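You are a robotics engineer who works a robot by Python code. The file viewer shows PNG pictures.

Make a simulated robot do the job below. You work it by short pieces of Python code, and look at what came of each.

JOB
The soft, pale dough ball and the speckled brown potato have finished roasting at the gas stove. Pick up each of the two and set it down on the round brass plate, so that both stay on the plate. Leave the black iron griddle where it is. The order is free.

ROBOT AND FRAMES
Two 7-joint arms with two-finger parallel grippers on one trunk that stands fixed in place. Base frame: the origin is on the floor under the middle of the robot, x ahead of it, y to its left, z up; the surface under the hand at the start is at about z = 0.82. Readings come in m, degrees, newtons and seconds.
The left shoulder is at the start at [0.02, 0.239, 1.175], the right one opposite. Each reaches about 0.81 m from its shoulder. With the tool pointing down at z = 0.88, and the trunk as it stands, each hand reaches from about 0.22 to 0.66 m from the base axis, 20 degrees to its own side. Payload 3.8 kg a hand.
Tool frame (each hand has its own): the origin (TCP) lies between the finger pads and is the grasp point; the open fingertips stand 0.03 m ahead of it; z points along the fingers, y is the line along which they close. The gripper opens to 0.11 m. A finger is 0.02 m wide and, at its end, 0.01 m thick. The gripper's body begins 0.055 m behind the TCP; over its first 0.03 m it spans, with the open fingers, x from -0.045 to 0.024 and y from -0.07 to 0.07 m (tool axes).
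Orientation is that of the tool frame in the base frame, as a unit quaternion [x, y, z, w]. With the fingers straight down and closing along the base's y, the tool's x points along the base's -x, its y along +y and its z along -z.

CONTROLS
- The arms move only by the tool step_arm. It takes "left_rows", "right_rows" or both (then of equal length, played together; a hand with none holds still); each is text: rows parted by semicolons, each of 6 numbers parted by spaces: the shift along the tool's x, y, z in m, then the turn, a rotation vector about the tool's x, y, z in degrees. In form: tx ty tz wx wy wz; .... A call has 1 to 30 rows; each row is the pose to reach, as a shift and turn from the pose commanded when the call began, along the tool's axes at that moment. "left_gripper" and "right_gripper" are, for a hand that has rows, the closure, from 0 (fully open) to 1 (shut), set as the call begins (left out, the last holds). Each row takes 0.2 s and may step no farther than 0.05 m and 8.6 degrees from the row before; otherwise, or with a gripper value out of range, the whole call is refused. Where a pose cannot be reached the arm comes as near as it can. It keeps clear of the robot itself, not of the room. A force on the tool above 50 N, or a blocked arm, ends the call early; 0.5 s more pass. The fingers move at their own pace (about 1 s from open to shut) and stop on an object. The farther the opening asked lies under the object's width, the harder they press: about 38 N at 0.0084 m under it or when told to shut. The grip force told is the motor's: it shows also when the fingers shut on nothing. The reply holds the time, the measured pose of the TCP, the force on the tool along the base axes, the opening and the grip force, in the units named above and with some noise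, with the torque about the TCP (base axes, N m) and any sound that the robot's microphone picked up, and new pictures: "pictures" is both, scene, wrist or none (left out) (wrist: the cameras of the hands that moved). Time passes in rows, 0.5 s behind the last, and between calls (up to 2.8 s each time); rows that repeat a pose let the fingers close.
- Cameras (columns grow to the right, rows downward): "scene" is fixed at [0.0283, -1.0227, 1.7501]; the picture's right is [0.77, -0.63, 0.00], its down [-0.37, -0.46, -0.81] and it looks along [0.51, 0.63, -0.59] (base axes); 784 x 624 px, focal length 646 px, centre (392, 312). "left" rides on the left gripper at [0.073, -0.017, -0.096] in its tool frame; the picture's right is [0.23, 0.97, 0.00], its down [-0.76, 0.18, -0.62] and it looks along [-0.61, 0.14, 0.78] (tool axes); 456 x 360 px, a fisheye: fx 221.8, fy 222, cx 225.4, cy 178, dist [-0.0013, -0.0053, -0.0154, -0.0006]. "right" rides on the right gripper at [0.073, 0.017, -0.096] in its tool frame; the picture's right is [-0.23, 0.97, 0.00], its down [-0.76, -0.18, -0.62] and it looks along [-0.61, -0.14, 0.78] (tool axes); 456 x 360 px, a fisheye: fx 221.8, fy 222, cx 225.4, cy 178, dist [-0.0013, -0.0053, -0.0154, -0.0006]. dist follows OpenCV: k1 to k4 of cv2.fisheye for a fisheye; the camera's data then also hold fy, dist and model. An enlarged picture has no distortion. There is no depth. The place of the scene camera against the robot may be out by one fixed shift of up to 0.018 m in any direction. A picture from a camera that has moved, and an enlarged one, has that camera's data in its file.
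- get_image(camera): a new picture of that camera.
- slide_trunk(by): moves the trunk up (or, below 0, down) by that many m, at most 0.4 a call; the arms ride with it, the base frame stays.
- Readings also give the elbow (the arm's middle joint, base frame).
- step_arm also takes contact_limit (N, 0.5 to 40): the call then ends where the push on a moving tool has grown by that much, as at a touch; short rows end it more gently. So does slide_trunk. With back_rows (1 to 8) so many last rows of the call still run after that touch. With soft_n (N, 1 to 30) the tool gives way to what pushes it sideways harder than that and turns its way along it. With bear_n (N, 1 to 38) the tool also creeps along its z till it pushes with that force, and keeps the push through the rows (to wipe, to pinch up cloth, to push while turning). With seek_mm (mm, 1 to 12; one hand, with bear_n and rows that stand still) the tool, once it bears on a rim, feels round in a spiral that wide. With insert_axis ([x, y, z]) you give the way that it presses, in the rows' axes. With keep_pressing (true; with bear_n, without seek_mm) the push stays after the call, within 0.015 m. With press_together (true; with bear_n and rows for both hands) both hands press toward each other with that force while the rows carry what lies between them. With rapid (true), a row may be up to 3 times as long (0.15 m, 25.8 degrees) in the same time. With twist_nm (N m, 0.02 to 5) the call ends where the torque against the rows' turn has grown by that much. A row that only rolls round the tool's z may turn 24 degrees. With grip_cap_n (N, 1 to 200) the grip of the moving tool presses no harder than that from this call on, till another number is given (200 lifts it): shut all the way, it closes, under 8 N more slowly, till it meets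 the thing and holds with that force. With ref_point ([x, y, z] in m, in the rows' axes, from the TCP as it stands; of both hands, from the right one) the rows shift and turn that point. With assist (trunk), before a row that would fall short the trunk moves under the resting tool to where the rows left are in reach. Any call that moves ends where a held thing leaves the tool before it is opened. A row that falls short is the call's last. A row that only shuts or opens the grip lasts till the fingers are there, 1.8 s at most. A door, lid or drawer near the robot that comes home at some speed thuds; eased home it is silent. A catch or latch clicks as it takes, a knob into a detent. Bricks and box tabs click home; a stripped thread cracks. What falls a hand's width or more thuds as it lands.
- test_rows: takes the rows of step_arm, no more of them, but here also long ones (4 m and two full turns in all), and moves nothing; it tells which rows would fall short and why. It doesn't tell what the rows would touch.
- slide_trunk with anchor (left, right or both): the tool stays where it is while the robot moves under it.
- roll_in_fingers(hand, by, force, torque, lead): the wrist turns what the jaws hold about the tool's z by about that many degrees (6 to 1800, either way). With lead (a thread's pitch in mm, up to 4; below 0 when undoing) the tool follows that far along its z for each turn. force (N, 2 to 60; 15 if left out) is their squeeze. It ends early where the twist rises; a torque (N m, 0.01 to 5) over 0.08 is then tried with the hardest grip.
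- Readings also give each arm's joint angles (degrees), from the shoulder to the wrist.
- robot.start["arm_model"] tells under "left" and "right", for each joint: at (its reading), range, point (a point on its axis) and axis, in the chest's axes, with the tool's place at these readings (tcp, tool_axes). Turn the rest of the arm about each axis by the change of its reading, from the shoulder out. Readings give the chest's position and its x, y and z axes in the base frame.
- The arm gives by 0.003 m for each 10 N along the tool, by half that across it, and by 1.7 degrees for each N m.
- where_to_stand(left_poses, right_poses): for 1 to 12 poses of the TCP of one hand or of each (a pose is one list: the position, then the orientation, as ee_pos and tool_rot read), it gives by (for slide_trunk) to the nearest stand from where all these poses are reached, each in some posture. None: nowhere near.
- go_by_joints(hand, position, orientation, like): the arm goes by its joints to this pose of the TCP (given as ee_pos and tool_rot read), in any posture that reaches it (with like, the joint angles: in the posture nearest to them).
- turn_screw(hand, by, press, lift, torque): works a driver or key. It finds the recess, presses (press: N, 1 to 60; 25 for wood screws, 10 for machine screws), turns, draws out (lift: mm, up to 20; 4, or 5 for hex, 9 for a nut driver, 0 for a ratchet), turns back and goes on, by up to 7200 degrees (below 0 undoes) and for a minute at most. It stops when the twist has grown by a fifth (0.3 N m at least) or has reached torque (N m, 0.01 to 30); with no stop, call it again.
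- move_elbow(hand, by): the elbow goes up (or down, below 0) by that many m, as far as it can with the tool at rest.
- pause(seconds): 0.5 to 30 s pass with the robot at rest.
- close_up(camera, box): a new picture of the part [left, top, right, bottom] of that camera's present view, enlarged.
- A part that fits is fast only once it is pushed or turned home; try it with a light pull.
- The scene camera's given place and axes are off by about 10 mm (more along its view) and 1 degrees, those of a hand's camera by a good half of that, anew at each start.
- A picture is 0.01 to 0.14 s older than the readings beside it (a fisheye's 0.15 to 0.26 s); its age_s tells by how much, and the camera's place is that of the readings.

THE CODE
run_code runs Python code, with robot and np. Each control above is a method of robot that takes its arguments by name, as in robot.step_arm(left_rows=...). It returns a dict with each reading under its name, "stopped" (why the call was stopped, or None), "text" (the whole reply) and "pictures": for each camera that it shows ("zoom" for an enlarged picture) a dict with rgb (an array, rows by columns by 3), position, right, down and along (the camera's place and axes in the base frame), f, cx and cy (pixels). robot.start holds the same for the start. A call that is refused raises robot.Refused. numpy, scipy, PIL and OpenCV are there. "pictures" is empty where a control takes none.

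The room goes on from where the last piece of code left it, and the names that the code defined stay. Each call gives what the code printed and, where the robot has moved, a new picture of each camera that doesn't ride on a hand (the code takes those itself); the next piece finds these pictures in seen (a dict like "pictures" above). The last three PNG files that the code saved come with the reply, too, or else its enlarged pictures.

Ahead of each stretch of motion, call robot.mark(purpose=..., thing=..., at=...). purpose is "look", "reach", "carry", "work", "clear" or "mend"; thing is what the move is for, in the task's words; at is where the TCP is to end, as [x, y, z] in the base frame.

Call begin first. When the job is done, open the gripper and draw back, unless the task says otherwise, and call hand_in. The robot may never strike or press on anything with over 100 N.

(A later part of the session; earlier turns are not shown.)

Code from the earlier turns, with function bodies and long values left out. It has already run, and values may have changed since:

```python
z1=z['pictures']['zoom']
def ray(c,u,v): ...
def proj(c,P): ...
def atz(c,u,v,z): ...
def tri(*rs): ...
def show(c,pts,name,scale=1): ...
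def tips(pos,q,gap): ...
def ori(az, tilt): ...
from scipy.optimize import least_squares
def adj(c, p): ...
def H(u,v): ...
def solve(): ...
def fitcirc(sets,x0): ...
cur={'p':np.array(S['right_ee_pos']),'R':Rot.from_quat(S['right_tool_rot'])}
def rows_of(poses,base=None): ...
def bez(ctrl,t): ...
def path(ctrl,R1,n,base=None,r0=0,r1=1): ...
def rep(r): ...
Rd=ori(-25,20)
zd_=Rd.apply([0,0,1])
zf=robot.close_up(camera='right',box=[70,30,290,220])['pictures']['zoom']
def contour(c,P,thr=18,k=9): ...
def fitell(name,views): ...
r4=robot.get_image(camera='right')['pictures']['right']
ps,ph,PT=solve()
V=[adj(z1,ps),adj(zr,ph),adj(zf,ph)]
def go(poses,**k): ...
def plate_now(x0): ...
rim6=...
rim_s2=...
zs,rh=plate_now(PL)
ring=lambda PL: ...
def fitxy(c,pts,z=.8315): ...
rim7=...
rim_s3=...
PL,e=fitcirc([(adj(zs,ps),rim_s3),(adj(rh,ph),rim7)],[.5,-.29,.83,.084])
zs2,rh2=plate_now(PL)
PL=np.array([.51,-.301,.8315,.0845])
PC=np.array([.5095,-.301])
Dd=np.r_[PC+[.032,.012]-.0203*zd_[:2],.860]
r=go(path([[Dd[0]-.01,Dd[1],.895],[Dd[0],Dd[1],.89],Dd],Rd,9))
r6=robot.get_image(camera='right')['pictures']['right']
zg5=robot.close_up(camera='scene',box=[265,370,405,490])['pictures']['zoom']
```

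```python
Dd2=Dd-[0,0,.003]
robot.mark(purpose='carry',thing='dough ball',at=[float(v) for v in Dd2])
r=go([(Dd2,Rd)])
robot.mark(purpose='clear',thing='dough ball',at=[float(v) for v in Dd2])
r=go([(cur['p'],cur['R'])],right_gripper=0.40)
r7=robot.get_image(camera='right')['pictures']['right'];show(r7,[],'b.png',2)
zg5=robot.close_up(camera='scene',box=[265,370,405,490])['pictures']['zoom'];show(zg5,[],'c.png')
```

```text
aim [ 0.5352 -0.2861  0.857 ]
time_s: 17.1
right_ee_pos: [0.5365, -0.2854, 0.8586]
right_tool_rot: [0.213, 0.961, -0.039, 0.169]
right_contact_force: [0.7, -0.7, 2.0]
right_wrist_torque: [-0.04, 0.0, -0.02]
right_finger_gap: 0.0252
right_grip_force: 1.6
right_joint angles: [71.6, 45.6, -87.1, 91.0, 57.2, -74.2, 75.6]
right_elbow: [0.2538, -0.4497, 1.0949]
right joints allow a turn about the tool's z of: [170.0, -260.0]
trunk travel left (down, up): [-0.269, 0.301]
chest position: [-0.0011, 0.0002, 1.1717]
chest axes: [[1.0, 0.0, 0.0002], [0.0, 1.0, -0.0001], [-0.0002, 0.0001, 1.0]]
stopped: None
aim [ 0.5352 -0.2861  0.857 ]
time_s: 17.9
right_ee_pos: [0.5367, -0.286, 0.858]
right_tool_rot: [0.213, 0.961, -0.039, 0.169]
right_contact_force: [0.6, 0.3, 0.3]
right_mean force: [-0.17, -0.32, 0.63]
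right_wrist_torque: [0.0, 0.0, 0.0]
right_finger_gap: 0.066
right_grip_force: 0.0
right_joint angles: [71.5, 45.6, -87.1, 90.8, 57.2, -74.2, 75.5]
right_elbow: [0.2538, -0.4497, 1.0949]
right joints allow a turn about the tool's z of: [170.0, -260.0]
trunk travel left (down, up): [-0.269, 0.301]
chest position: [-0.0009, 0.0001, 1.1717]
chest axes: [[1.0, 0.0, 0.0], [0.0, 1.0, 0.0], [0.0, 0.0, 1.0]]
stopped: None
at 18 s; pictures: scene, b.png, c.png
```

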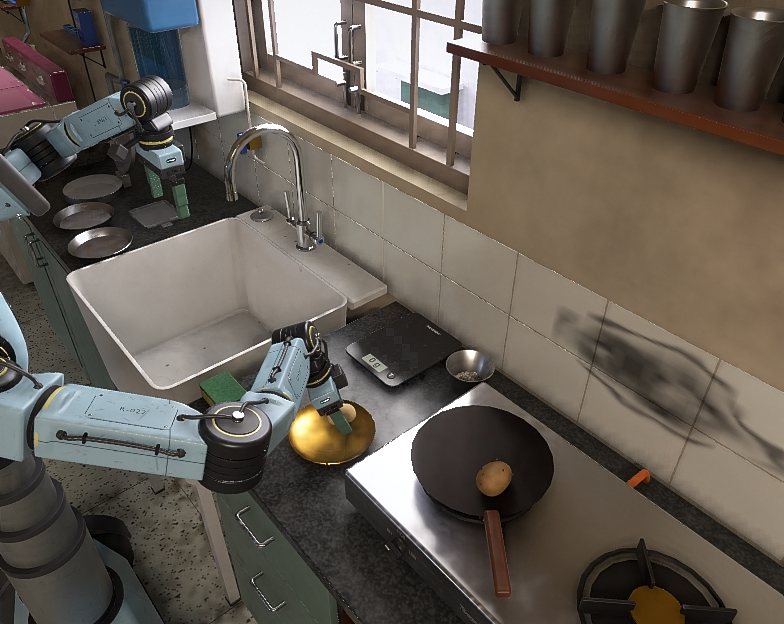

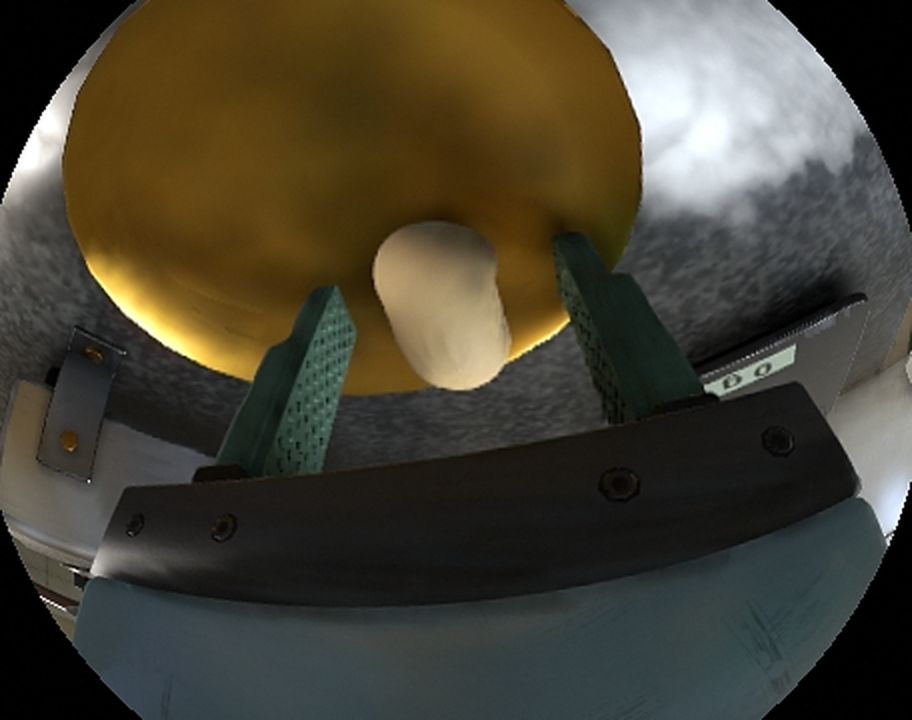

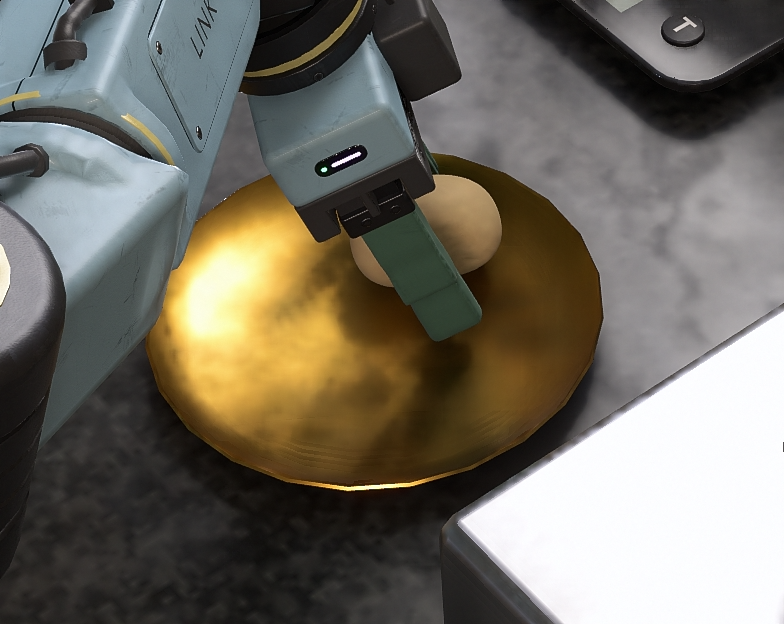

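```python
Cp=np.array([.568,-.6503,.973])
for az,t in[(-5,38),(-8,38),(0,41),(-5,41)]:
    Rp=ori(az,t);zp=Rp.apply([0,0,1]);Gp=Cp-.0175*zp;prep=Gp-.07*zp
    P3=path([[.51,-.275,1.0],[.50,-.35,1.12],[.48,-.62,1.10],prep],Rp,18,r0=.12,r1=.95)
    W=Gp-.19*zp
    print(az,t,Gp,np.linalg.norm(W-[.02,-.239,1.172]),robot.test_rows(right_rows=rows_of(P3+[(Gp,Rp),(Gp+[.008,-.008,0],Rp)]))['text'])
for p,_ in P3: print(p)
```

```text
-5 38 [ 0.5573 -0.6494  0.9868] 0.5817312116362038 every row is in reach
-8 38 [ 0.5573 -0.6488  0.9868] 0.5777323485832165 every row is in reach
0 41 [ 0.5565 -0.6503  0.9862] 0.5836097197136809 every row is in reach
-5 41 [ 0.5566 -0.6493  0.9862] 0.5756805984347279 every row is in reach
[ 0.5345 -0.2858  0.8608]
[ 0.5326 -0.2853  0.8722]
[ 0.5294 -0.2854  0.8909]
[ 0.5253 -0.2877  0.9161]
[ 0.5205 -0.2947  0.9466]
[ 0.5153 -0.309   0.9799]
[ 0.51   -0.3328  1.0123]
[ 0.5051 -0.3656  1.0398]
[ 0.5011 -0.405   1.0603]
[ 0.498  -0.4474  1.0735]
[ 0.4961 -0.4901  1.08  ]
[ 0.4954 -0.5307  1.081 ]
[ 0.496  -0.5671  1.0775]
[ 0.4979 -0.5979  1.0704]
[ 0.5012 -0.6215  1.0609]
[ 0.5054 -0.6367  1.0506]
[ 0.5092 -0.6437  1.0422]
[ 0.5108 -0.6453  1.039 ]
at 18 s; pictures: scene
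```

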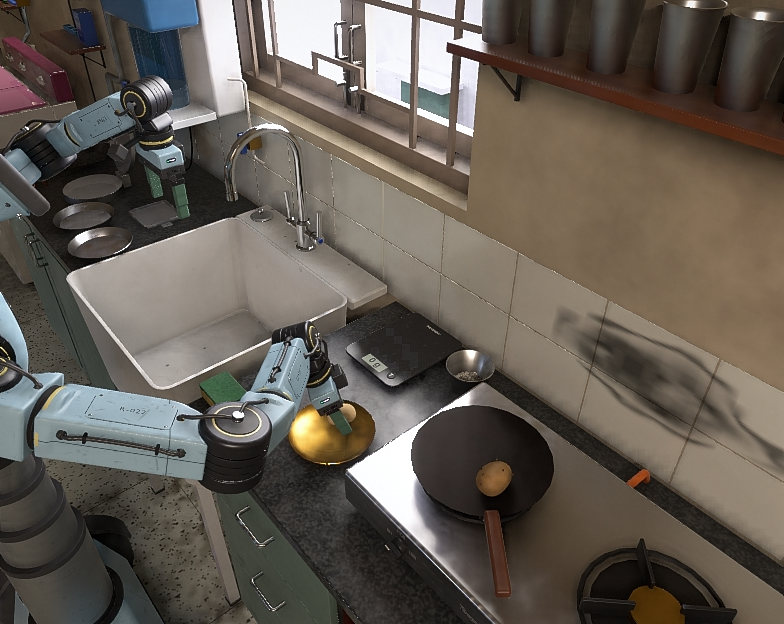

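```python
Rp=ori(-5,38);zp=Rp.apply([0,0,1]);Gp=Cp-.0175*zp;prep=Gp-.07*zp
P3=path([[.51,-.275,1.0],[.50,-.35,1.12],[.48,-.62,1.10],prep],Rp,18,r0=.12,r1=.95)
robot.mark(purpose='reach',thing='potato',at=[float(v) for v in Gp])
r=go(P3,right_gripper=0.34)
r8=robot.get_image(camera='right')['pictures']['right'];show(adj(r8,ph),[Cp],'a.png',2)
zg6=robot.close_up(camera='scene',box=[265,370,405,490])['pictures']['zoom'];show(zg6,[],'b.png')
zg7=robot.close_up(camera='scene',box=[400,410,560,540])['pictures']['zoom'];show(adj(zg7,ps),[Cp],'c.png')
```

```text
aim [ 0.5143 -0.6456  1.042 ]
time_s: 22.0
right_ee_pos: [0.5155, -0.6462, 1.044]
right_tool_rot: [0.042, 0.945, -0.014, 0.324]
right_contact_force: [-0.2, 0.4, 0.4]
right_wrist_torque: [0.03, 0.01, 0.01]
right_finger_gap: 0.0734
right_grip_force: 0.1
right_joint angles: [81.2, 78.1, -74.6, 67.2, 90.4, -57.9, -7.5]
right_elbow: [0.115, -0.5494, 1.167]
right joints allow a turn about the tool's z of: [180.0, -160.0]
trunk travel left (down, up): [-0.269, 0.301]
chest position: [-0.0002, 0.0, 1.173]
chest axes: [[1.0, 0.0, 0.0], [0.0, 1.0, 0.0], [0.0, 0.0, 1.0]]
stopped: None
at 22 s; pictures: scene, a.png, b.png, c.png
```

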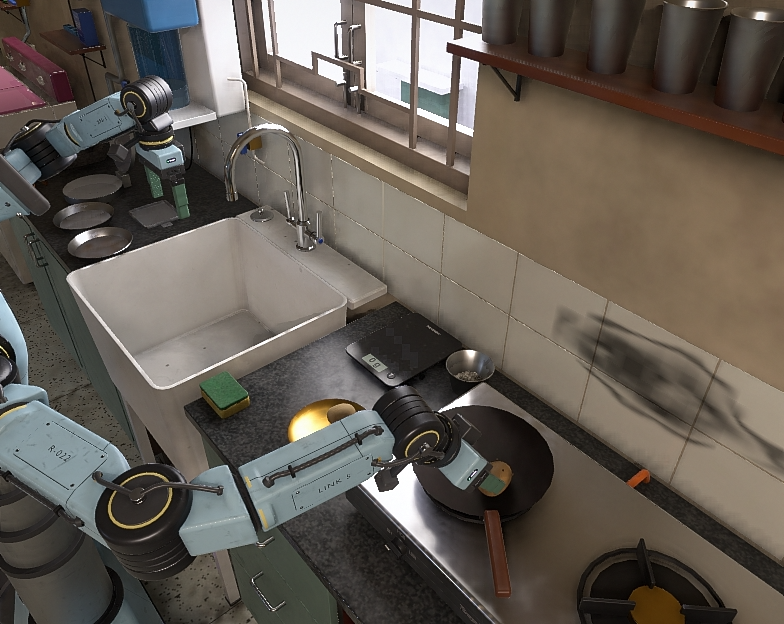

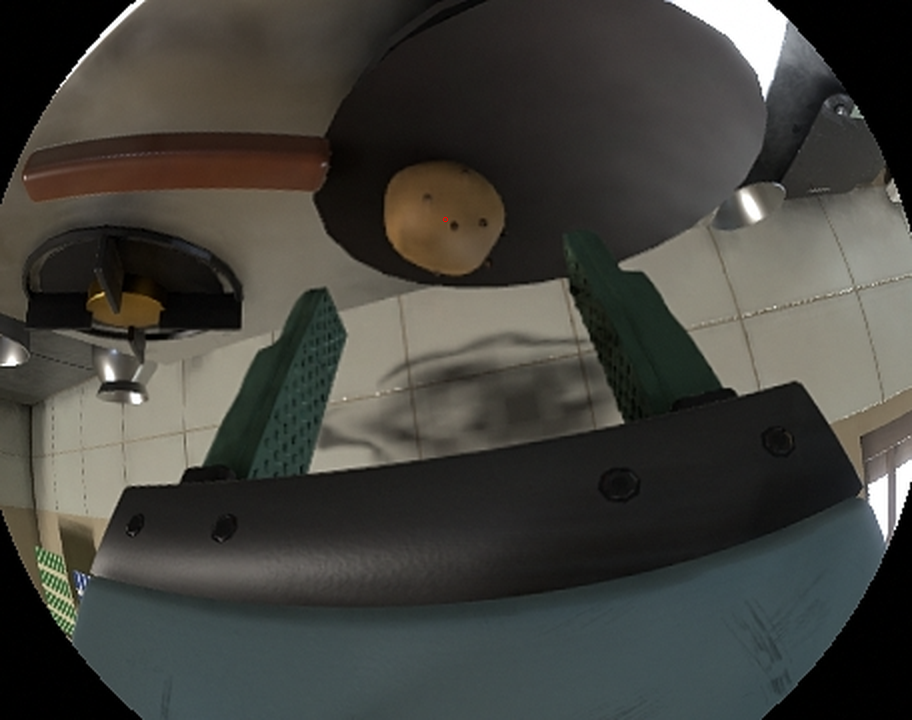

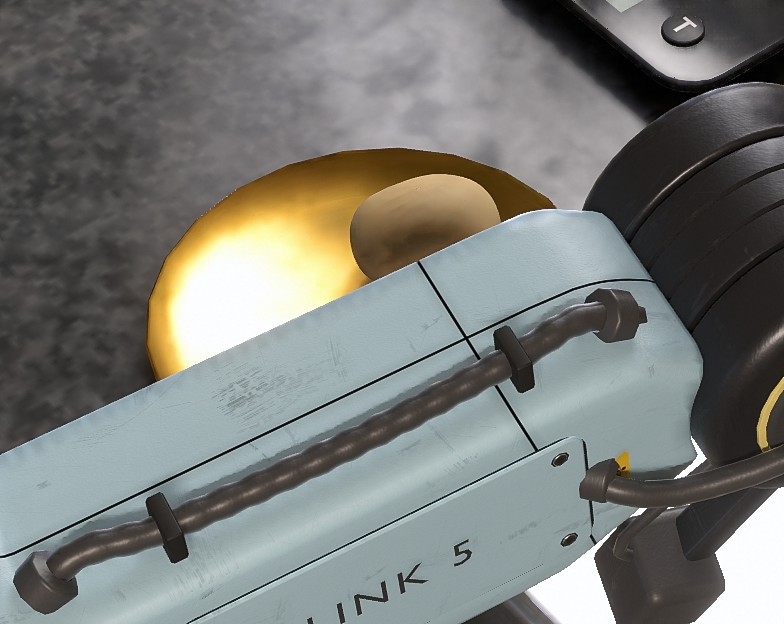

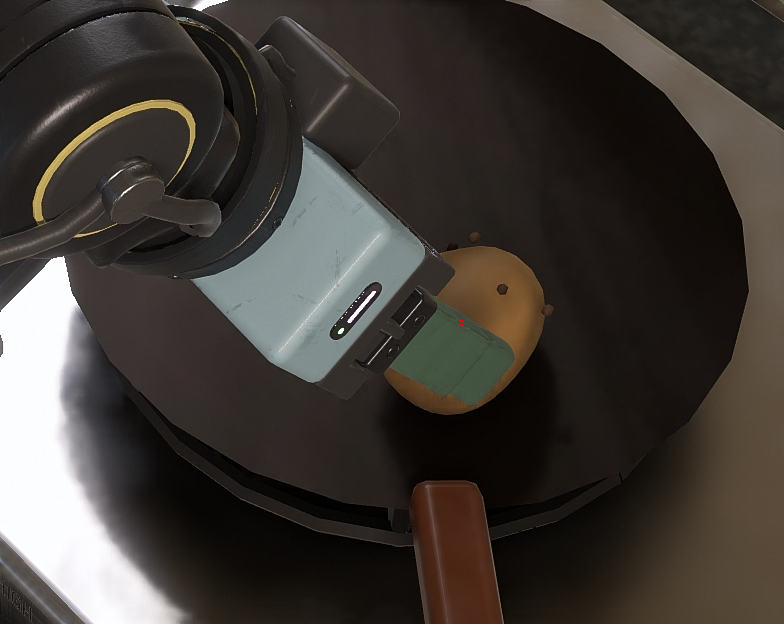

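```python
EP=fitell('potato',V+[adj(r4,ph),adj(r8,ph)])
print(proj(adj(r8,ph),Cp)*2)
assert np.linalg.norm(EP[:3]-Cp)<.004
Gp=np.r_[EP[:2],Cp[2]]-.0175*zp
robot.mark(purpose='reach',thing='potato',at=[float(v) for v in Gp])
r=go(path([Gp],Rp,6))
r9=robot.get_image(camera='right')['pictures']['right'];show(adj(r9,ph),[Cp],'a.png',2)
ct=contour(adj(r9,ph),Cp);off=(ct.max(0)+ct.min(0))/2-proj(adj(r9,ph),Cp);print('off',off)
if r['stopped'] is None and np.linalg.norm(r['right_contact_force'])<3 and np.linalg.norm(off)<15:
    r=go([(cur['p'],cur['R'])],right_gripper=1.0,grip_cap_n=7)
    r10=robot.get_image(camera='right')['pictures']['right'];show(adj(r10,ph),[Cp],'b.png',2)
zg7=robot.close_up(camera='scene',box=[400,410,560,540])['pictures']['zoom'];show(adj(zg7,ps),[Cp],'c.png')
```

```text
potato [ 0.5679 -0.6504  0.9733  0.0324  0.0239  0.0199  9.2154] 0.0013829074853198907 [105, 65, 38, 25, 43]
[444.9599 218.6717]
aim [ 0.5571 -0.6495  0.9868]
time_s: 23.7
right_ee_pos: [0.56, -0.6497, 0.9881]
right_tool_rot: [0.042, 0.945, -0.014, 0.324]
right_contact_force: [0.4, -0.2, -0.2]
right_wrist_torque: [0.03, 0.02, 0.01]
right_finger_gap: 0.0734
right_grip_force: 0.0
right_joint angles: [76.2, 67.8, -74.2, 51.9, 93.1, -52.1, -14.7]
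right_elbow: [0.1656, -0.5244, 1.1444]
right joints allow a turn about the tool's z of: [180.0, -150.0]
trunk travel left (down, up): [-0.269, 0.301]
chest position: [-0.0002, 0.0, 1.173]
chest axes: [[1.0, 0.0, 0.0], [0.0, 1.0, 0.0], [0.0, 0.0, 1.0]]
stopped: None
off [-7.9736 18.4226]
at 24 s; pictures: scene, a.png, c.png
```

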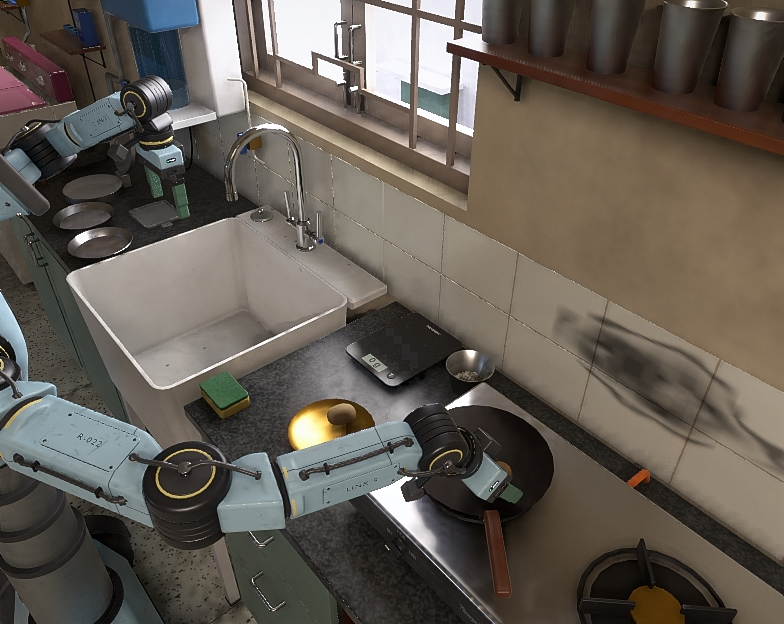

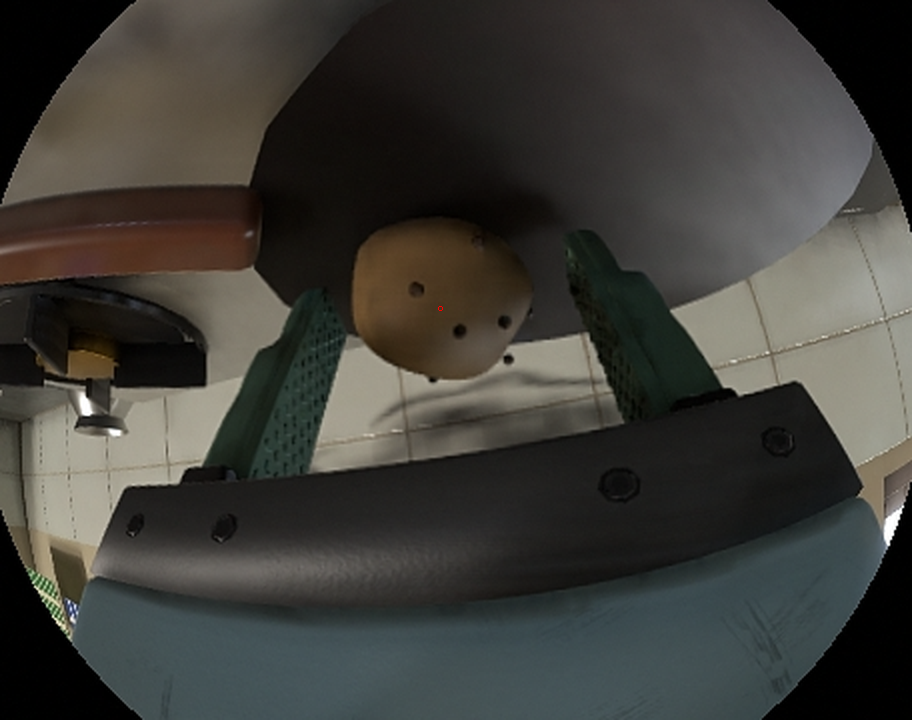

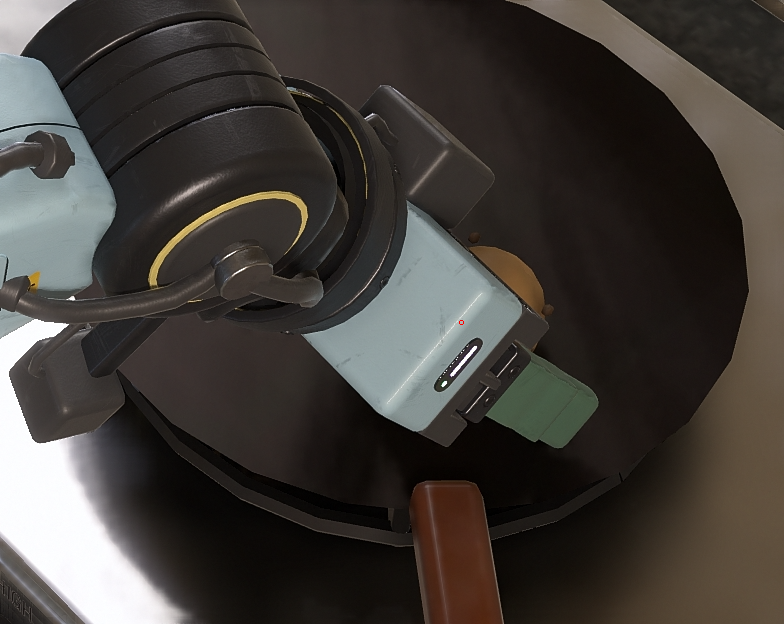

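```python
G2=Gp+[-.002,0,-.001]
robot.mark(purpose='reach',thing='potato',at=[float(v) for v in Gp])
r=go([(G2,Rp)]*6,right_gripper=1.0,grip_cap_n=7)
r10=robot.get_image(camera='right')['pictures']['right'];show(adj(r10,ph),[Cp],'b.png',2)
zg6=robot.close_up(camera='scene',box=[265,370,405,490])['pictures']['zoom'];show(adj(zg6,ps),ring(PL)+[[.543,-.289,.843]],'c.png')
```

```text
aim [ 0.5551 -0.6495  0.9858]
time_s: 25.3
right_ee_pos: [0.5566, -0.6505, 0.986]
right_tool_rot: [0.043, 0.945, -0.014, 0.325]
right_contact_force: [0.4, -0.6, 0.8]
right_mean force: [-0.03, -0.14, -0.07]
right_wrist_torque: [-0.02, 0.01, 0.01]
right_finger_gap: 0.0489
right_grip_force: 0.5
right_joint angles: [75.8, 68.3, -74.2, 52.6, 93.2, -51.8, -14.4]
right_elbow: [0.1615, -0.528, 1.1461]
right joints allow a turn about the tool's z of: [180.0, -150.0]
trunk travel left (down, up): [-0.269, 0.301]
chest position: [-0.0002, 0.0001, 1.173]
chest axes: [[1.0, 0.0, 0.0], [0.0, 1.0, -0.0001], [0.0, 0.0001, 1.0]]
stopped: None
at 25 s; pictures: scene, b.png, c.png
```

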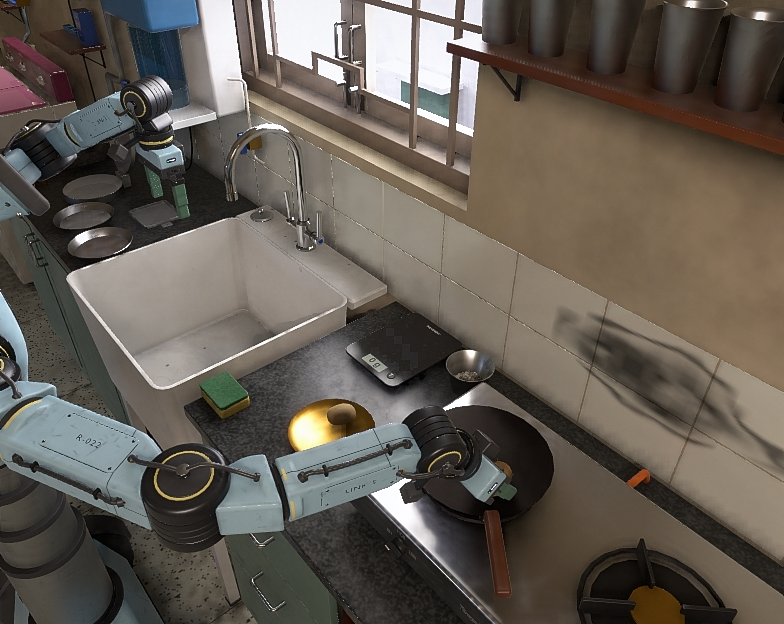

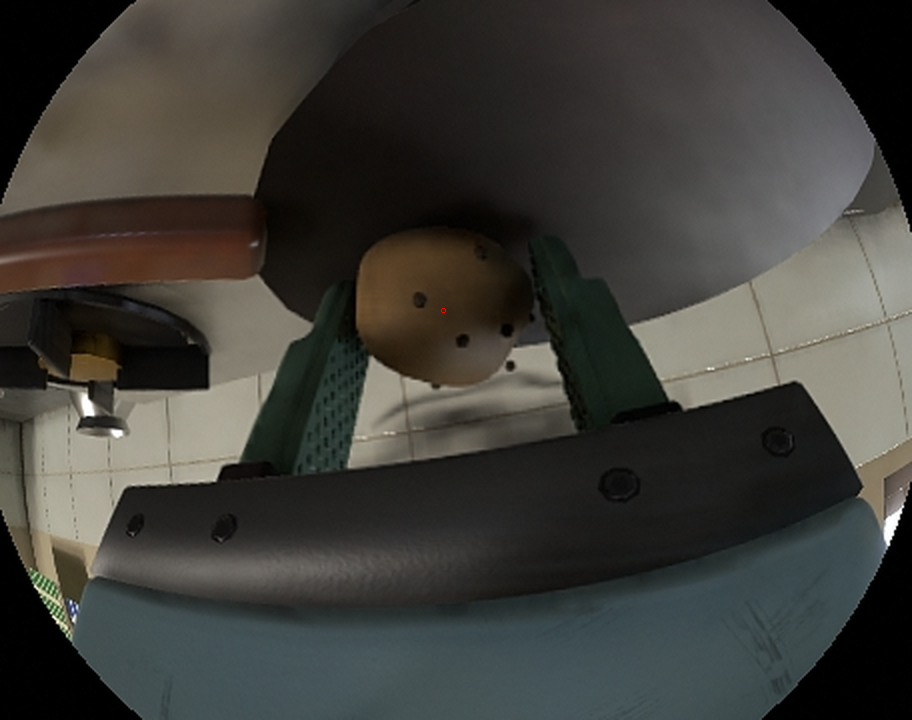

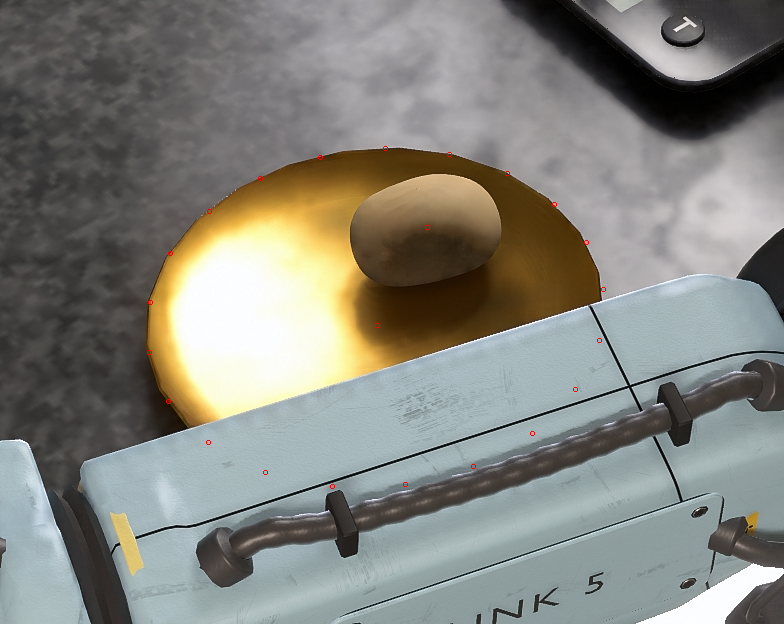

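```python
print('dough at',atz(adj(zg6,ps),426,230,.843))
Dp=np.r_[np.array([.481,-.316])-.0175*zp[:2],.857]
P4=path([[.55,-.65,1.10],[.50,-.50,1.06],[Dp[0],Dp[1]+.005,1.07],Dp+[0,0,.016]],Rp,20)
t=robot.test_rows(right_rows=rows_of(P4+[(Dp-[0,0,.005],Rp)]))['text'];print(t)
for p,_ in P4: print(p)
assert 'every row' in t
r=go([(cur['p'],cur['R'])])
r10=robot.get_image(camera='right')['pictures']['right'];show(adj(r10,ph),[Cp],'a.png',2)
if r['right_grip_force']>5 and .04<r['right_finger_gap']<.052:
    robot.mark(purpose='carry',thing='potato',at=[float(v) for v in Dp])
    r=go(P4)
    r11=robot.get_image(camera='right')['pictures']['right'];show(adj(r11,ph),ring(PL),'b.png',2)
    zg6=robot.close_up(camera='scene',box=[265,370,405,490])['pictures']['zoom'];show(adj(zg6,ps),ring(PL),'c.png')
```

```text
dough at [ 0.542  -0.2895  0.843 ]
every row is in reach
[ 0.555  -0.6494  0.9888]
[ 0.5543 -0.6488  0.9978]
[ 0.5527 -0.6458  1.0122]
[ 0.5489 -0.6367  1.0297]
[ 0.5425 -0.6184  1.0454]
[ 0.5344 -0.5921  1.0557]
[ 0.5254 -0.5608  1.0604]
[ 0.5162 -0.5262  1.0605]
[ 0.5072 -0.49    1.0565]
[ 0.4986 -0.4533  1.0484]
[ 0.4907 -0.4177  1.0359]
[ 0.4838 -0.3851  1.0185]
[ 0.4784 -0.3577  0.9963]
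[ 0.4746 -0.3376  0.9705]
[ 0.4722 -0.3251  0.9441]
[ 0.471  -0.3186  0.9199]
[ 0.4705 -0.3158  0.8998]
[ 0.4703 -0.315   0.8851]
[ 0.4703 -0.315   0.876 ]
[ 0.4703 -0.3151  0.873 ]
aim [ 0.5551 -0.6495  0.9858]
time_s: 25.6
right_ee_pos: [0.5566, -0.6505, 0.986]
right_tool_rot: [0.043, 0.945, -0.014, 0.325]
right_contact_force: [-0.3, -1.1, 0.2]
right_mean force: [0.27, -0.27, -0.11]
right_wrist_torque: [-0.01, -0.01, 0.0]
right_finger_gap: 0.0484
right_grip_force: 9.3
right_joint angles: [75.8, 68.3, -74.2, 52.6, 93.1, -51.8, -14.3]
right_elbow: [0.1615, -0.528, 1.1461]
right joints allow a turn about the tool's z of: [180.0, -150.0]
trunk travel left (down, up): [-0.269, 0.301]
chest position: [-0.0002, 0.0, 1.173]
chest axes: [[1.0, 0.0, 0.0], [0.0, 1.0, 0.0], [0.0, 0.0, 1.0]]
stopped: None
aim [ 0.4703 -0.3151  0.873 ]
time_s: 29.9
right_ee_pos: [0.4707, -0.3151, 0.8742]
right_tool_rot: [0.043, 0.945, -0.013, 0.325]
right_contact_force: [-0.8, -0.6, -0.3]
right_wrist_torque: [0.01, -0.03, -0.01]
right_finger_gap: 0.0484
right_grip_force: 9.0
right_joint angles: [64.9, 65.8, -88.8, 117.8, 32.8, -60.2, 74.1]
right_elbow: [0.1634, -0.5215, 1.1061]
right joints allow a turn about the tool's z of: [200.0, -270.0]
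trunk travel left (down, up): [-0.269, 0.301]
chest position: [-0.0001, -0.0001, 1.1725]
chest axes: [[1.0, 0.0, -0.0001], [0.0, 1.0, 0.0001], [0.0001, -0.0001, 1.0]]
stopped: None
at 30 s; pictures: scene, a.png, b.png, c.png
```

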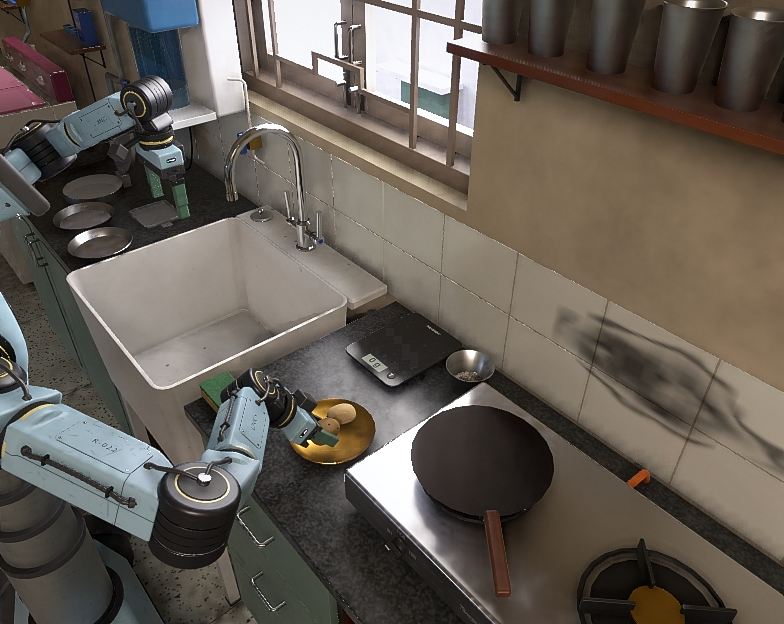

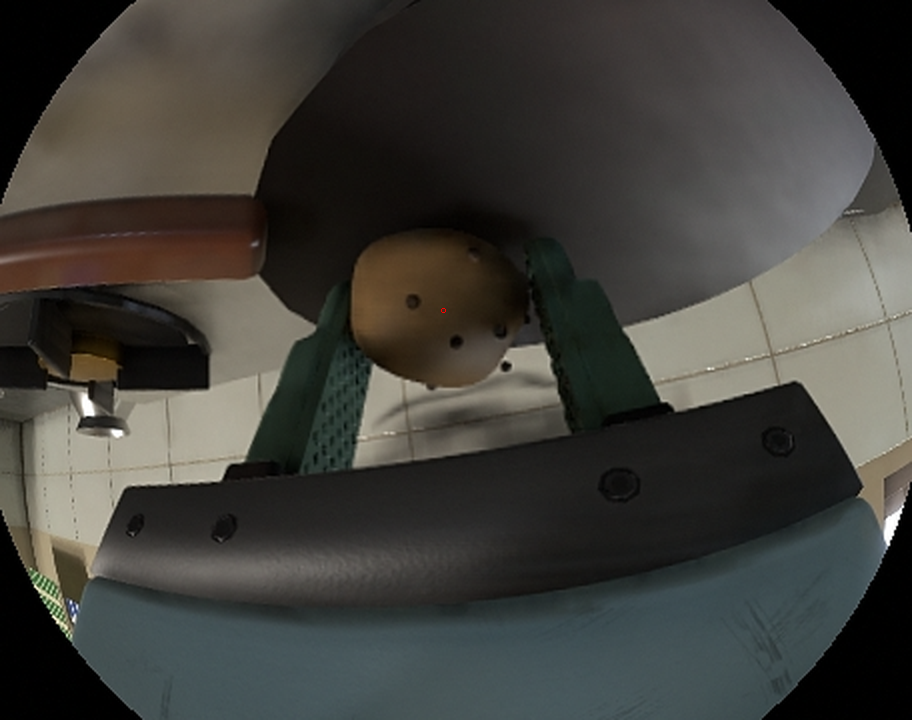

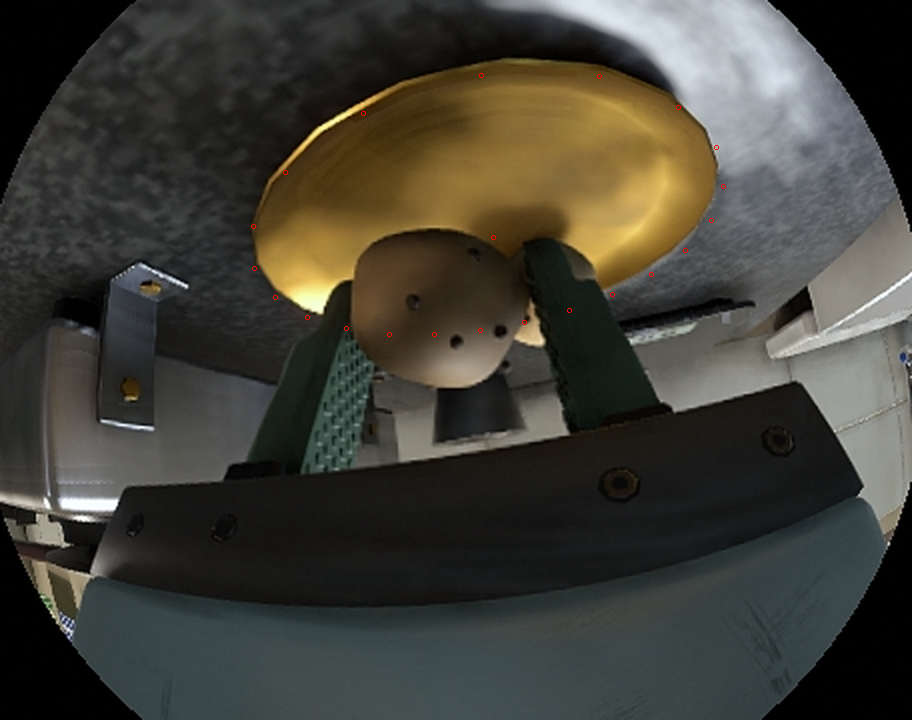

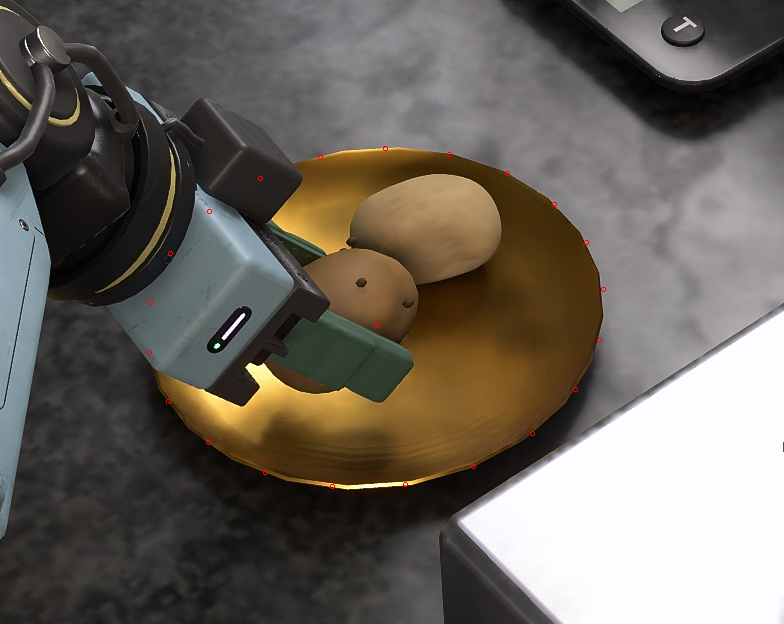

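```python
robot.mark(purpose='carry',thing='potato',at=[float(v) for v in Dp])
zs_=[.869,.865,.862,.860,.8585,.857,.8555,.854,.8525]
r=go([(np.r_[Dp[:2],z],Rp) for z in zs_],contact_limit=2.5)
r12=robot.get_image(camera='right')['pictures']['right'];show(r12,[],'b.png',2)
zg6=robot.close_up(camera='scene',box=[265,370,405,490])['pictures']['zoom'];show(adj(zg6,ps),ring(PL),'c.png')
```

```text
resynced
aim [ 0.4703 -0.3151  0.8525]
time_s: 32.3
right_ee_pos: [0.4727, -0.3151, 0.8557]
right_tool_rot: [0.043, 0.945, -0.014, 0.325]
right_contact_force: [-0.6, 1.3, 0.4]
right_wrist_torque: [0.01, -0.03, 0.0]
right_finger_gap: 0.0484
right_grip_force: 9.4
right_joint angles: [62.8, 64.7, -89.2, 115.8, 30.4, -58.6, 75.2]
right_elbow: [0.1662, -0.5172, 1.0961]
right joints allow a turn about the tool's z of: [200.0, -280.0]
trunk travel left (down, up): [-0.269, 0.301]
chest position: [-0.0002, 0.0, 1.1725]
chest axes: [[1.0, 0.0, 0.0], [0.0, 1.0, 0.0], [0.0, 0.0, 1.0]]
stopped in row 9 (right hand): the force on the tool changed by as much as was asked; the commanded pose now lies on the row's line, as far along as the tool got
stopped: stopped in row 9 (right hand): the force on the tool changed by as much as was asked; the commanded pose now lies on the row's line, as far along as the tool got
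at 32 s; pictures: scene, b.png, c.png
```

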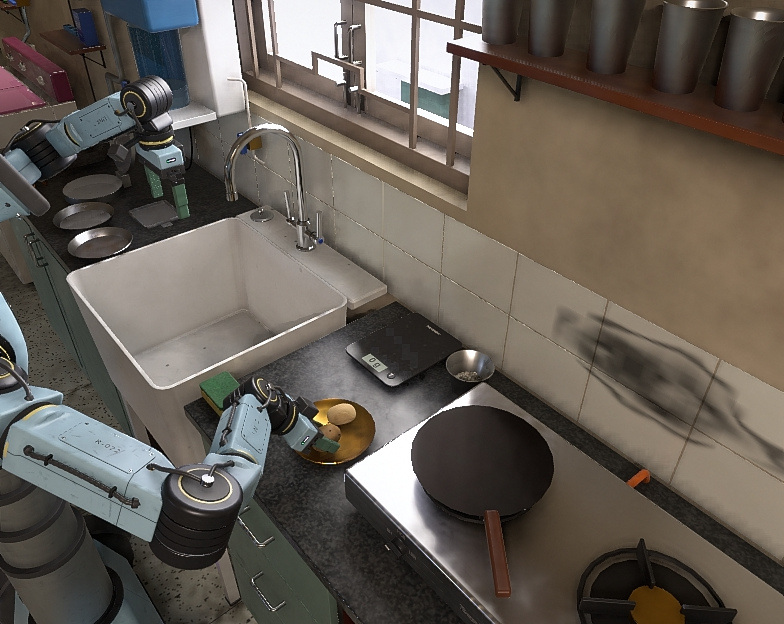

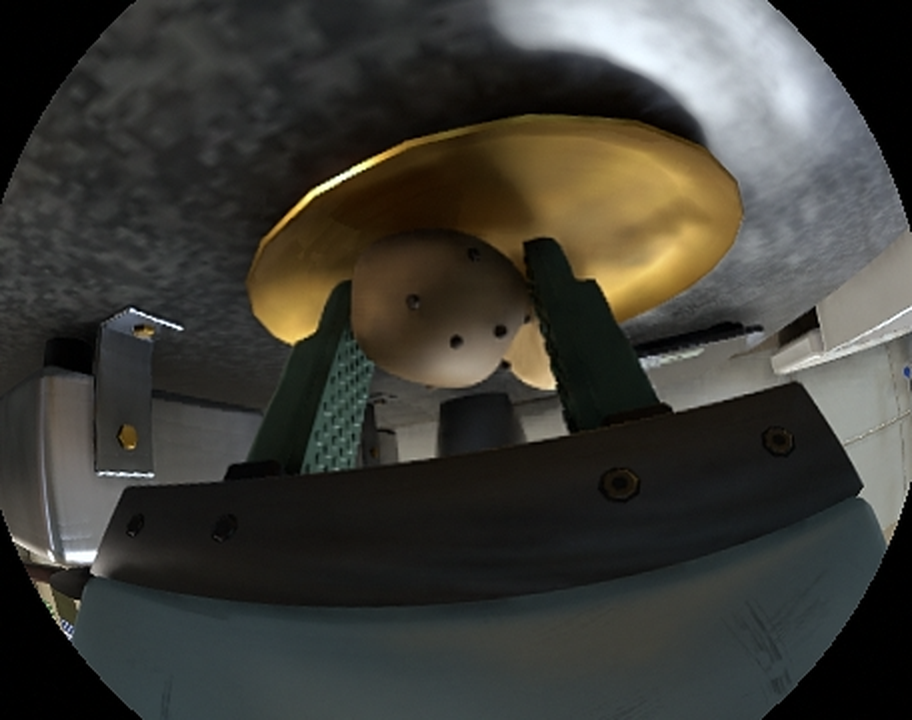

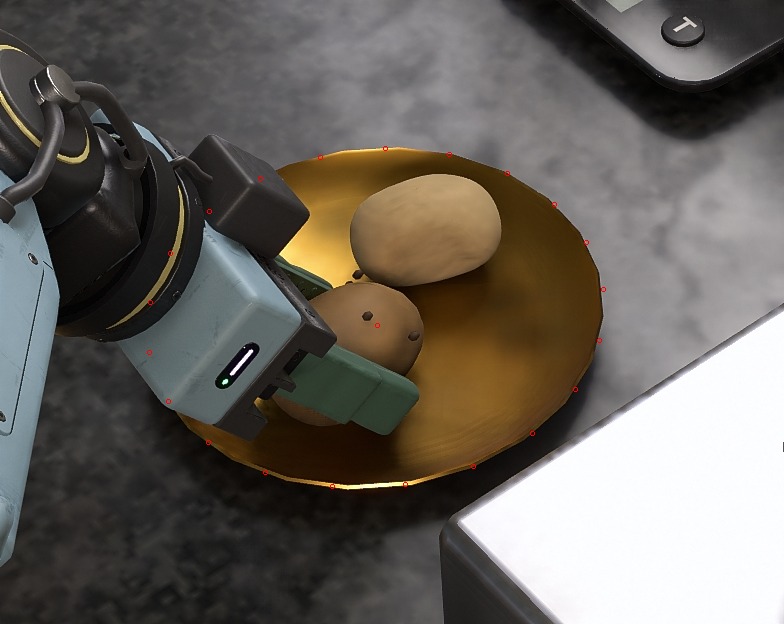

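```python
End=np.array([.41,-.30,1.02])
P5=path([cur['p']-.07*zp,End],Rp,10)
t=robot.test_rows(right_rows=rows_of(P5))['text'];print(t)
assert 'every row' in t
robot.mark(purpose='clear',thing='potato',at=[float(v) for v in End])
r=go([(cur['p'],cur['R'])],right_gripper=0.43)
r13=robot.get_image(camera='right')['pictures']['right'];show(r13,[],'a.png',2)
if r['right_finger_gap']>.058:
    r=go(P5)
r14=robot.get_image(camera='right')['pictures']['right'];show(r14,[],'b.png',2)
zg8=robot.close_up(camera='scene',box=[265,370,405,490])['pictures']['zoom'];show(adj(zg8,ps),ring(PL),'c.png')
```

```text
every row is in reach
aim [ 0.4727 -0.3151  0.8557]
time_s: 32.9
right_ee_pos: [0.4727, -0.3151, 0.8557]
right_tool_rot: [0.043, 0.945, -0.014, 0.325]
right_contact_force: [0.1, -0.8, 0.3]
right_mean force: [-0.46, 0.28, 0.44]
right_wrist_torque: [-0.01, -0.03, 0.01]
right_finger_gap: 0.0623
right_grip_force: 0.0
right_joint angles: [62.8, 64.7, -89.2, 115.8, 30.4, -58.6, 75.2]
right_elbow: [0.1662, -0.5172, 1.0961]
right joints allow a turn about the tool's z of: [200.0, -280.0]
trunk travel left (down, up): [-0.269, 0.301]
chest position: [-0.0002, 0.0, 1.1725]
chest axes: [[1.0, 0.0, 0.0], [0.0, 1.0, 0.0], [0.0, 0.0, 1.0]]
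stopped: None
aim [ 0.41 -0.3   1.02]
time_s: 35.1
right_ee_pos: [0.4082, -0.3009, 1.0205]
right_tool_rot: [0.039, 0.945, -0.013, 0.326]
right_contact_force: [-0.4, -0.1, 0.3]
right_wrist_torque: [0.02, 0.01, 0.01]
right_finger_gap: 0.0623
right_grip_force: 0.0
right_joint angles: [76.4, 74.9, -75.8, 138.5, 52.9, -79.1, 70.2]
right_elbow: [0.1293, -0.5431, 1.1523]
right joints allow a turn about the tool's z of: [100.0, -250.0]
trunk travel left (down, up): [-0.269, 0.301]
chest position: [-0.0002, 0.0, 1.1725]
chest axes: [[1.0, 0.0, 0.0], [0.0, 1.0, 0.0], [0.0, 0.0, 1.0]]
stopped: None
at 35 s; pictures: scene, a.png, b.png, c.png
```

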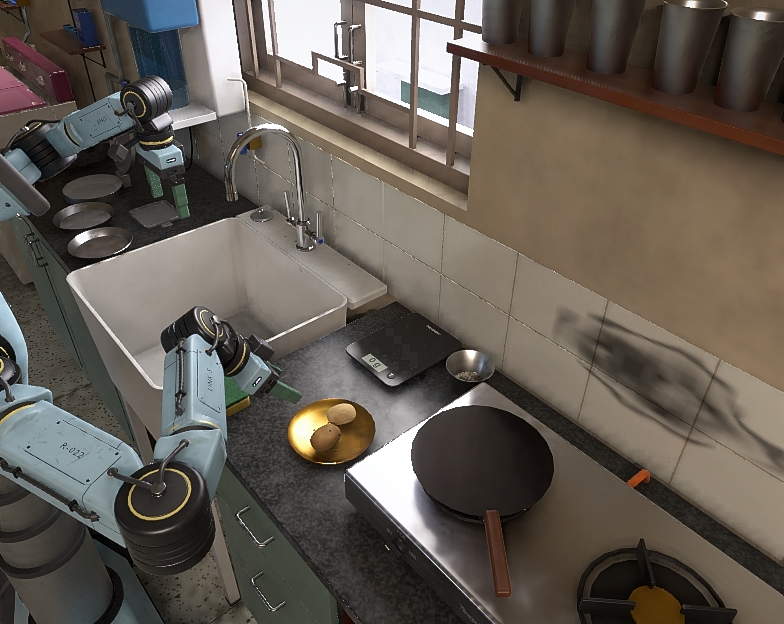

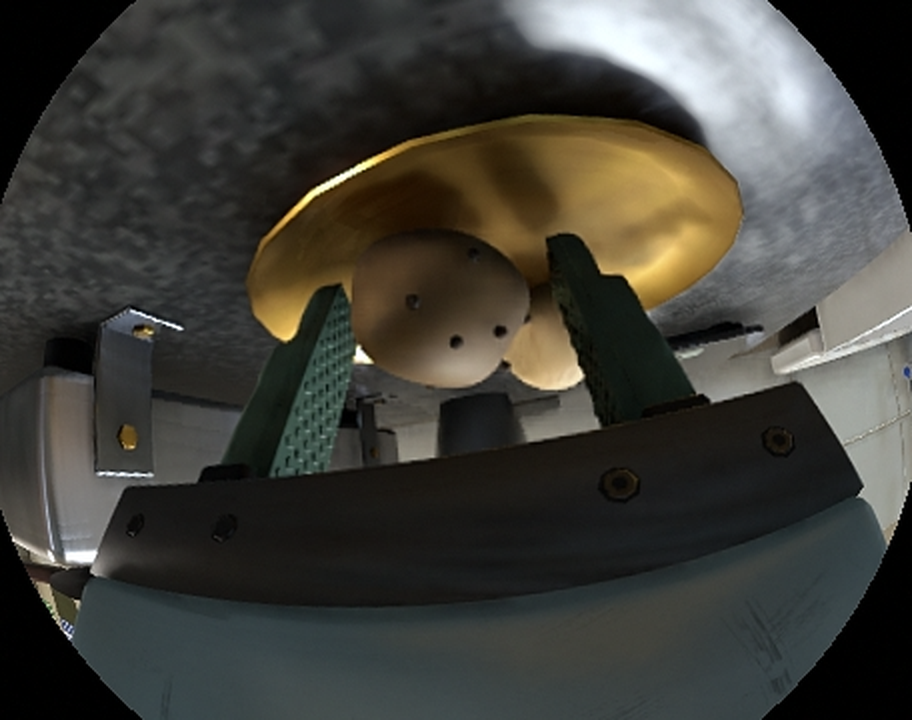

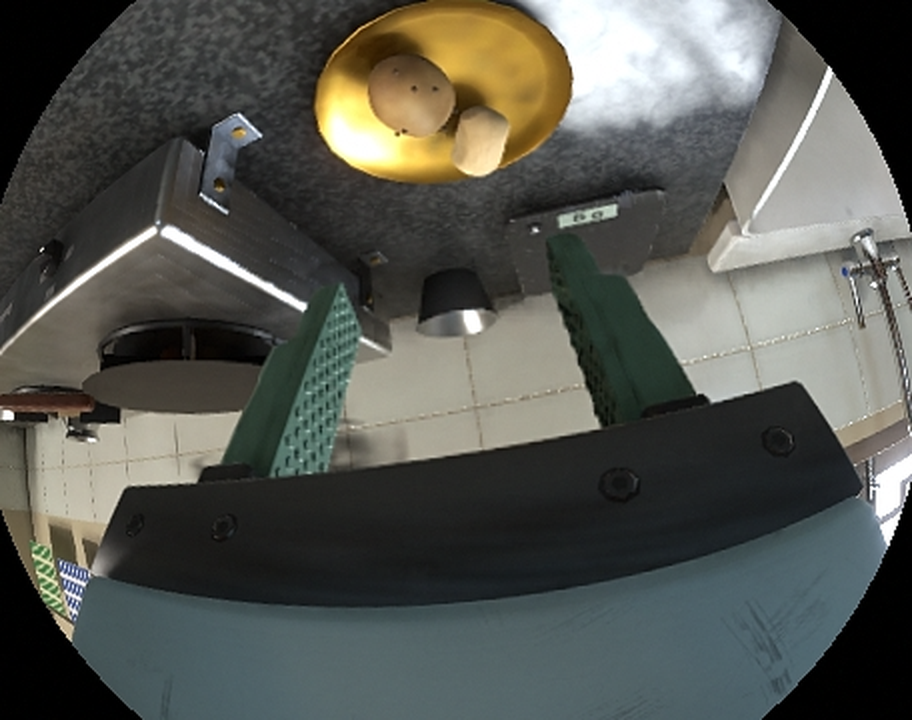

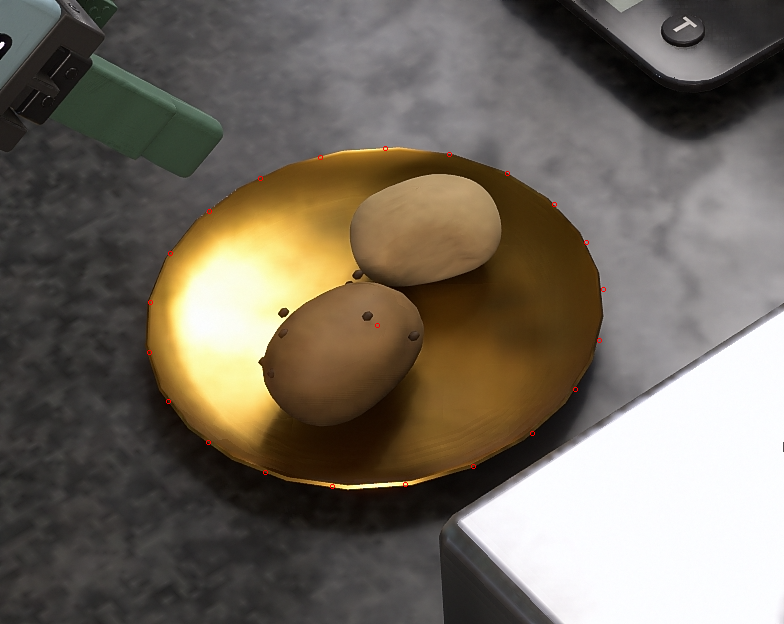

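Request:
hand_in()

```text
Handed in.
```

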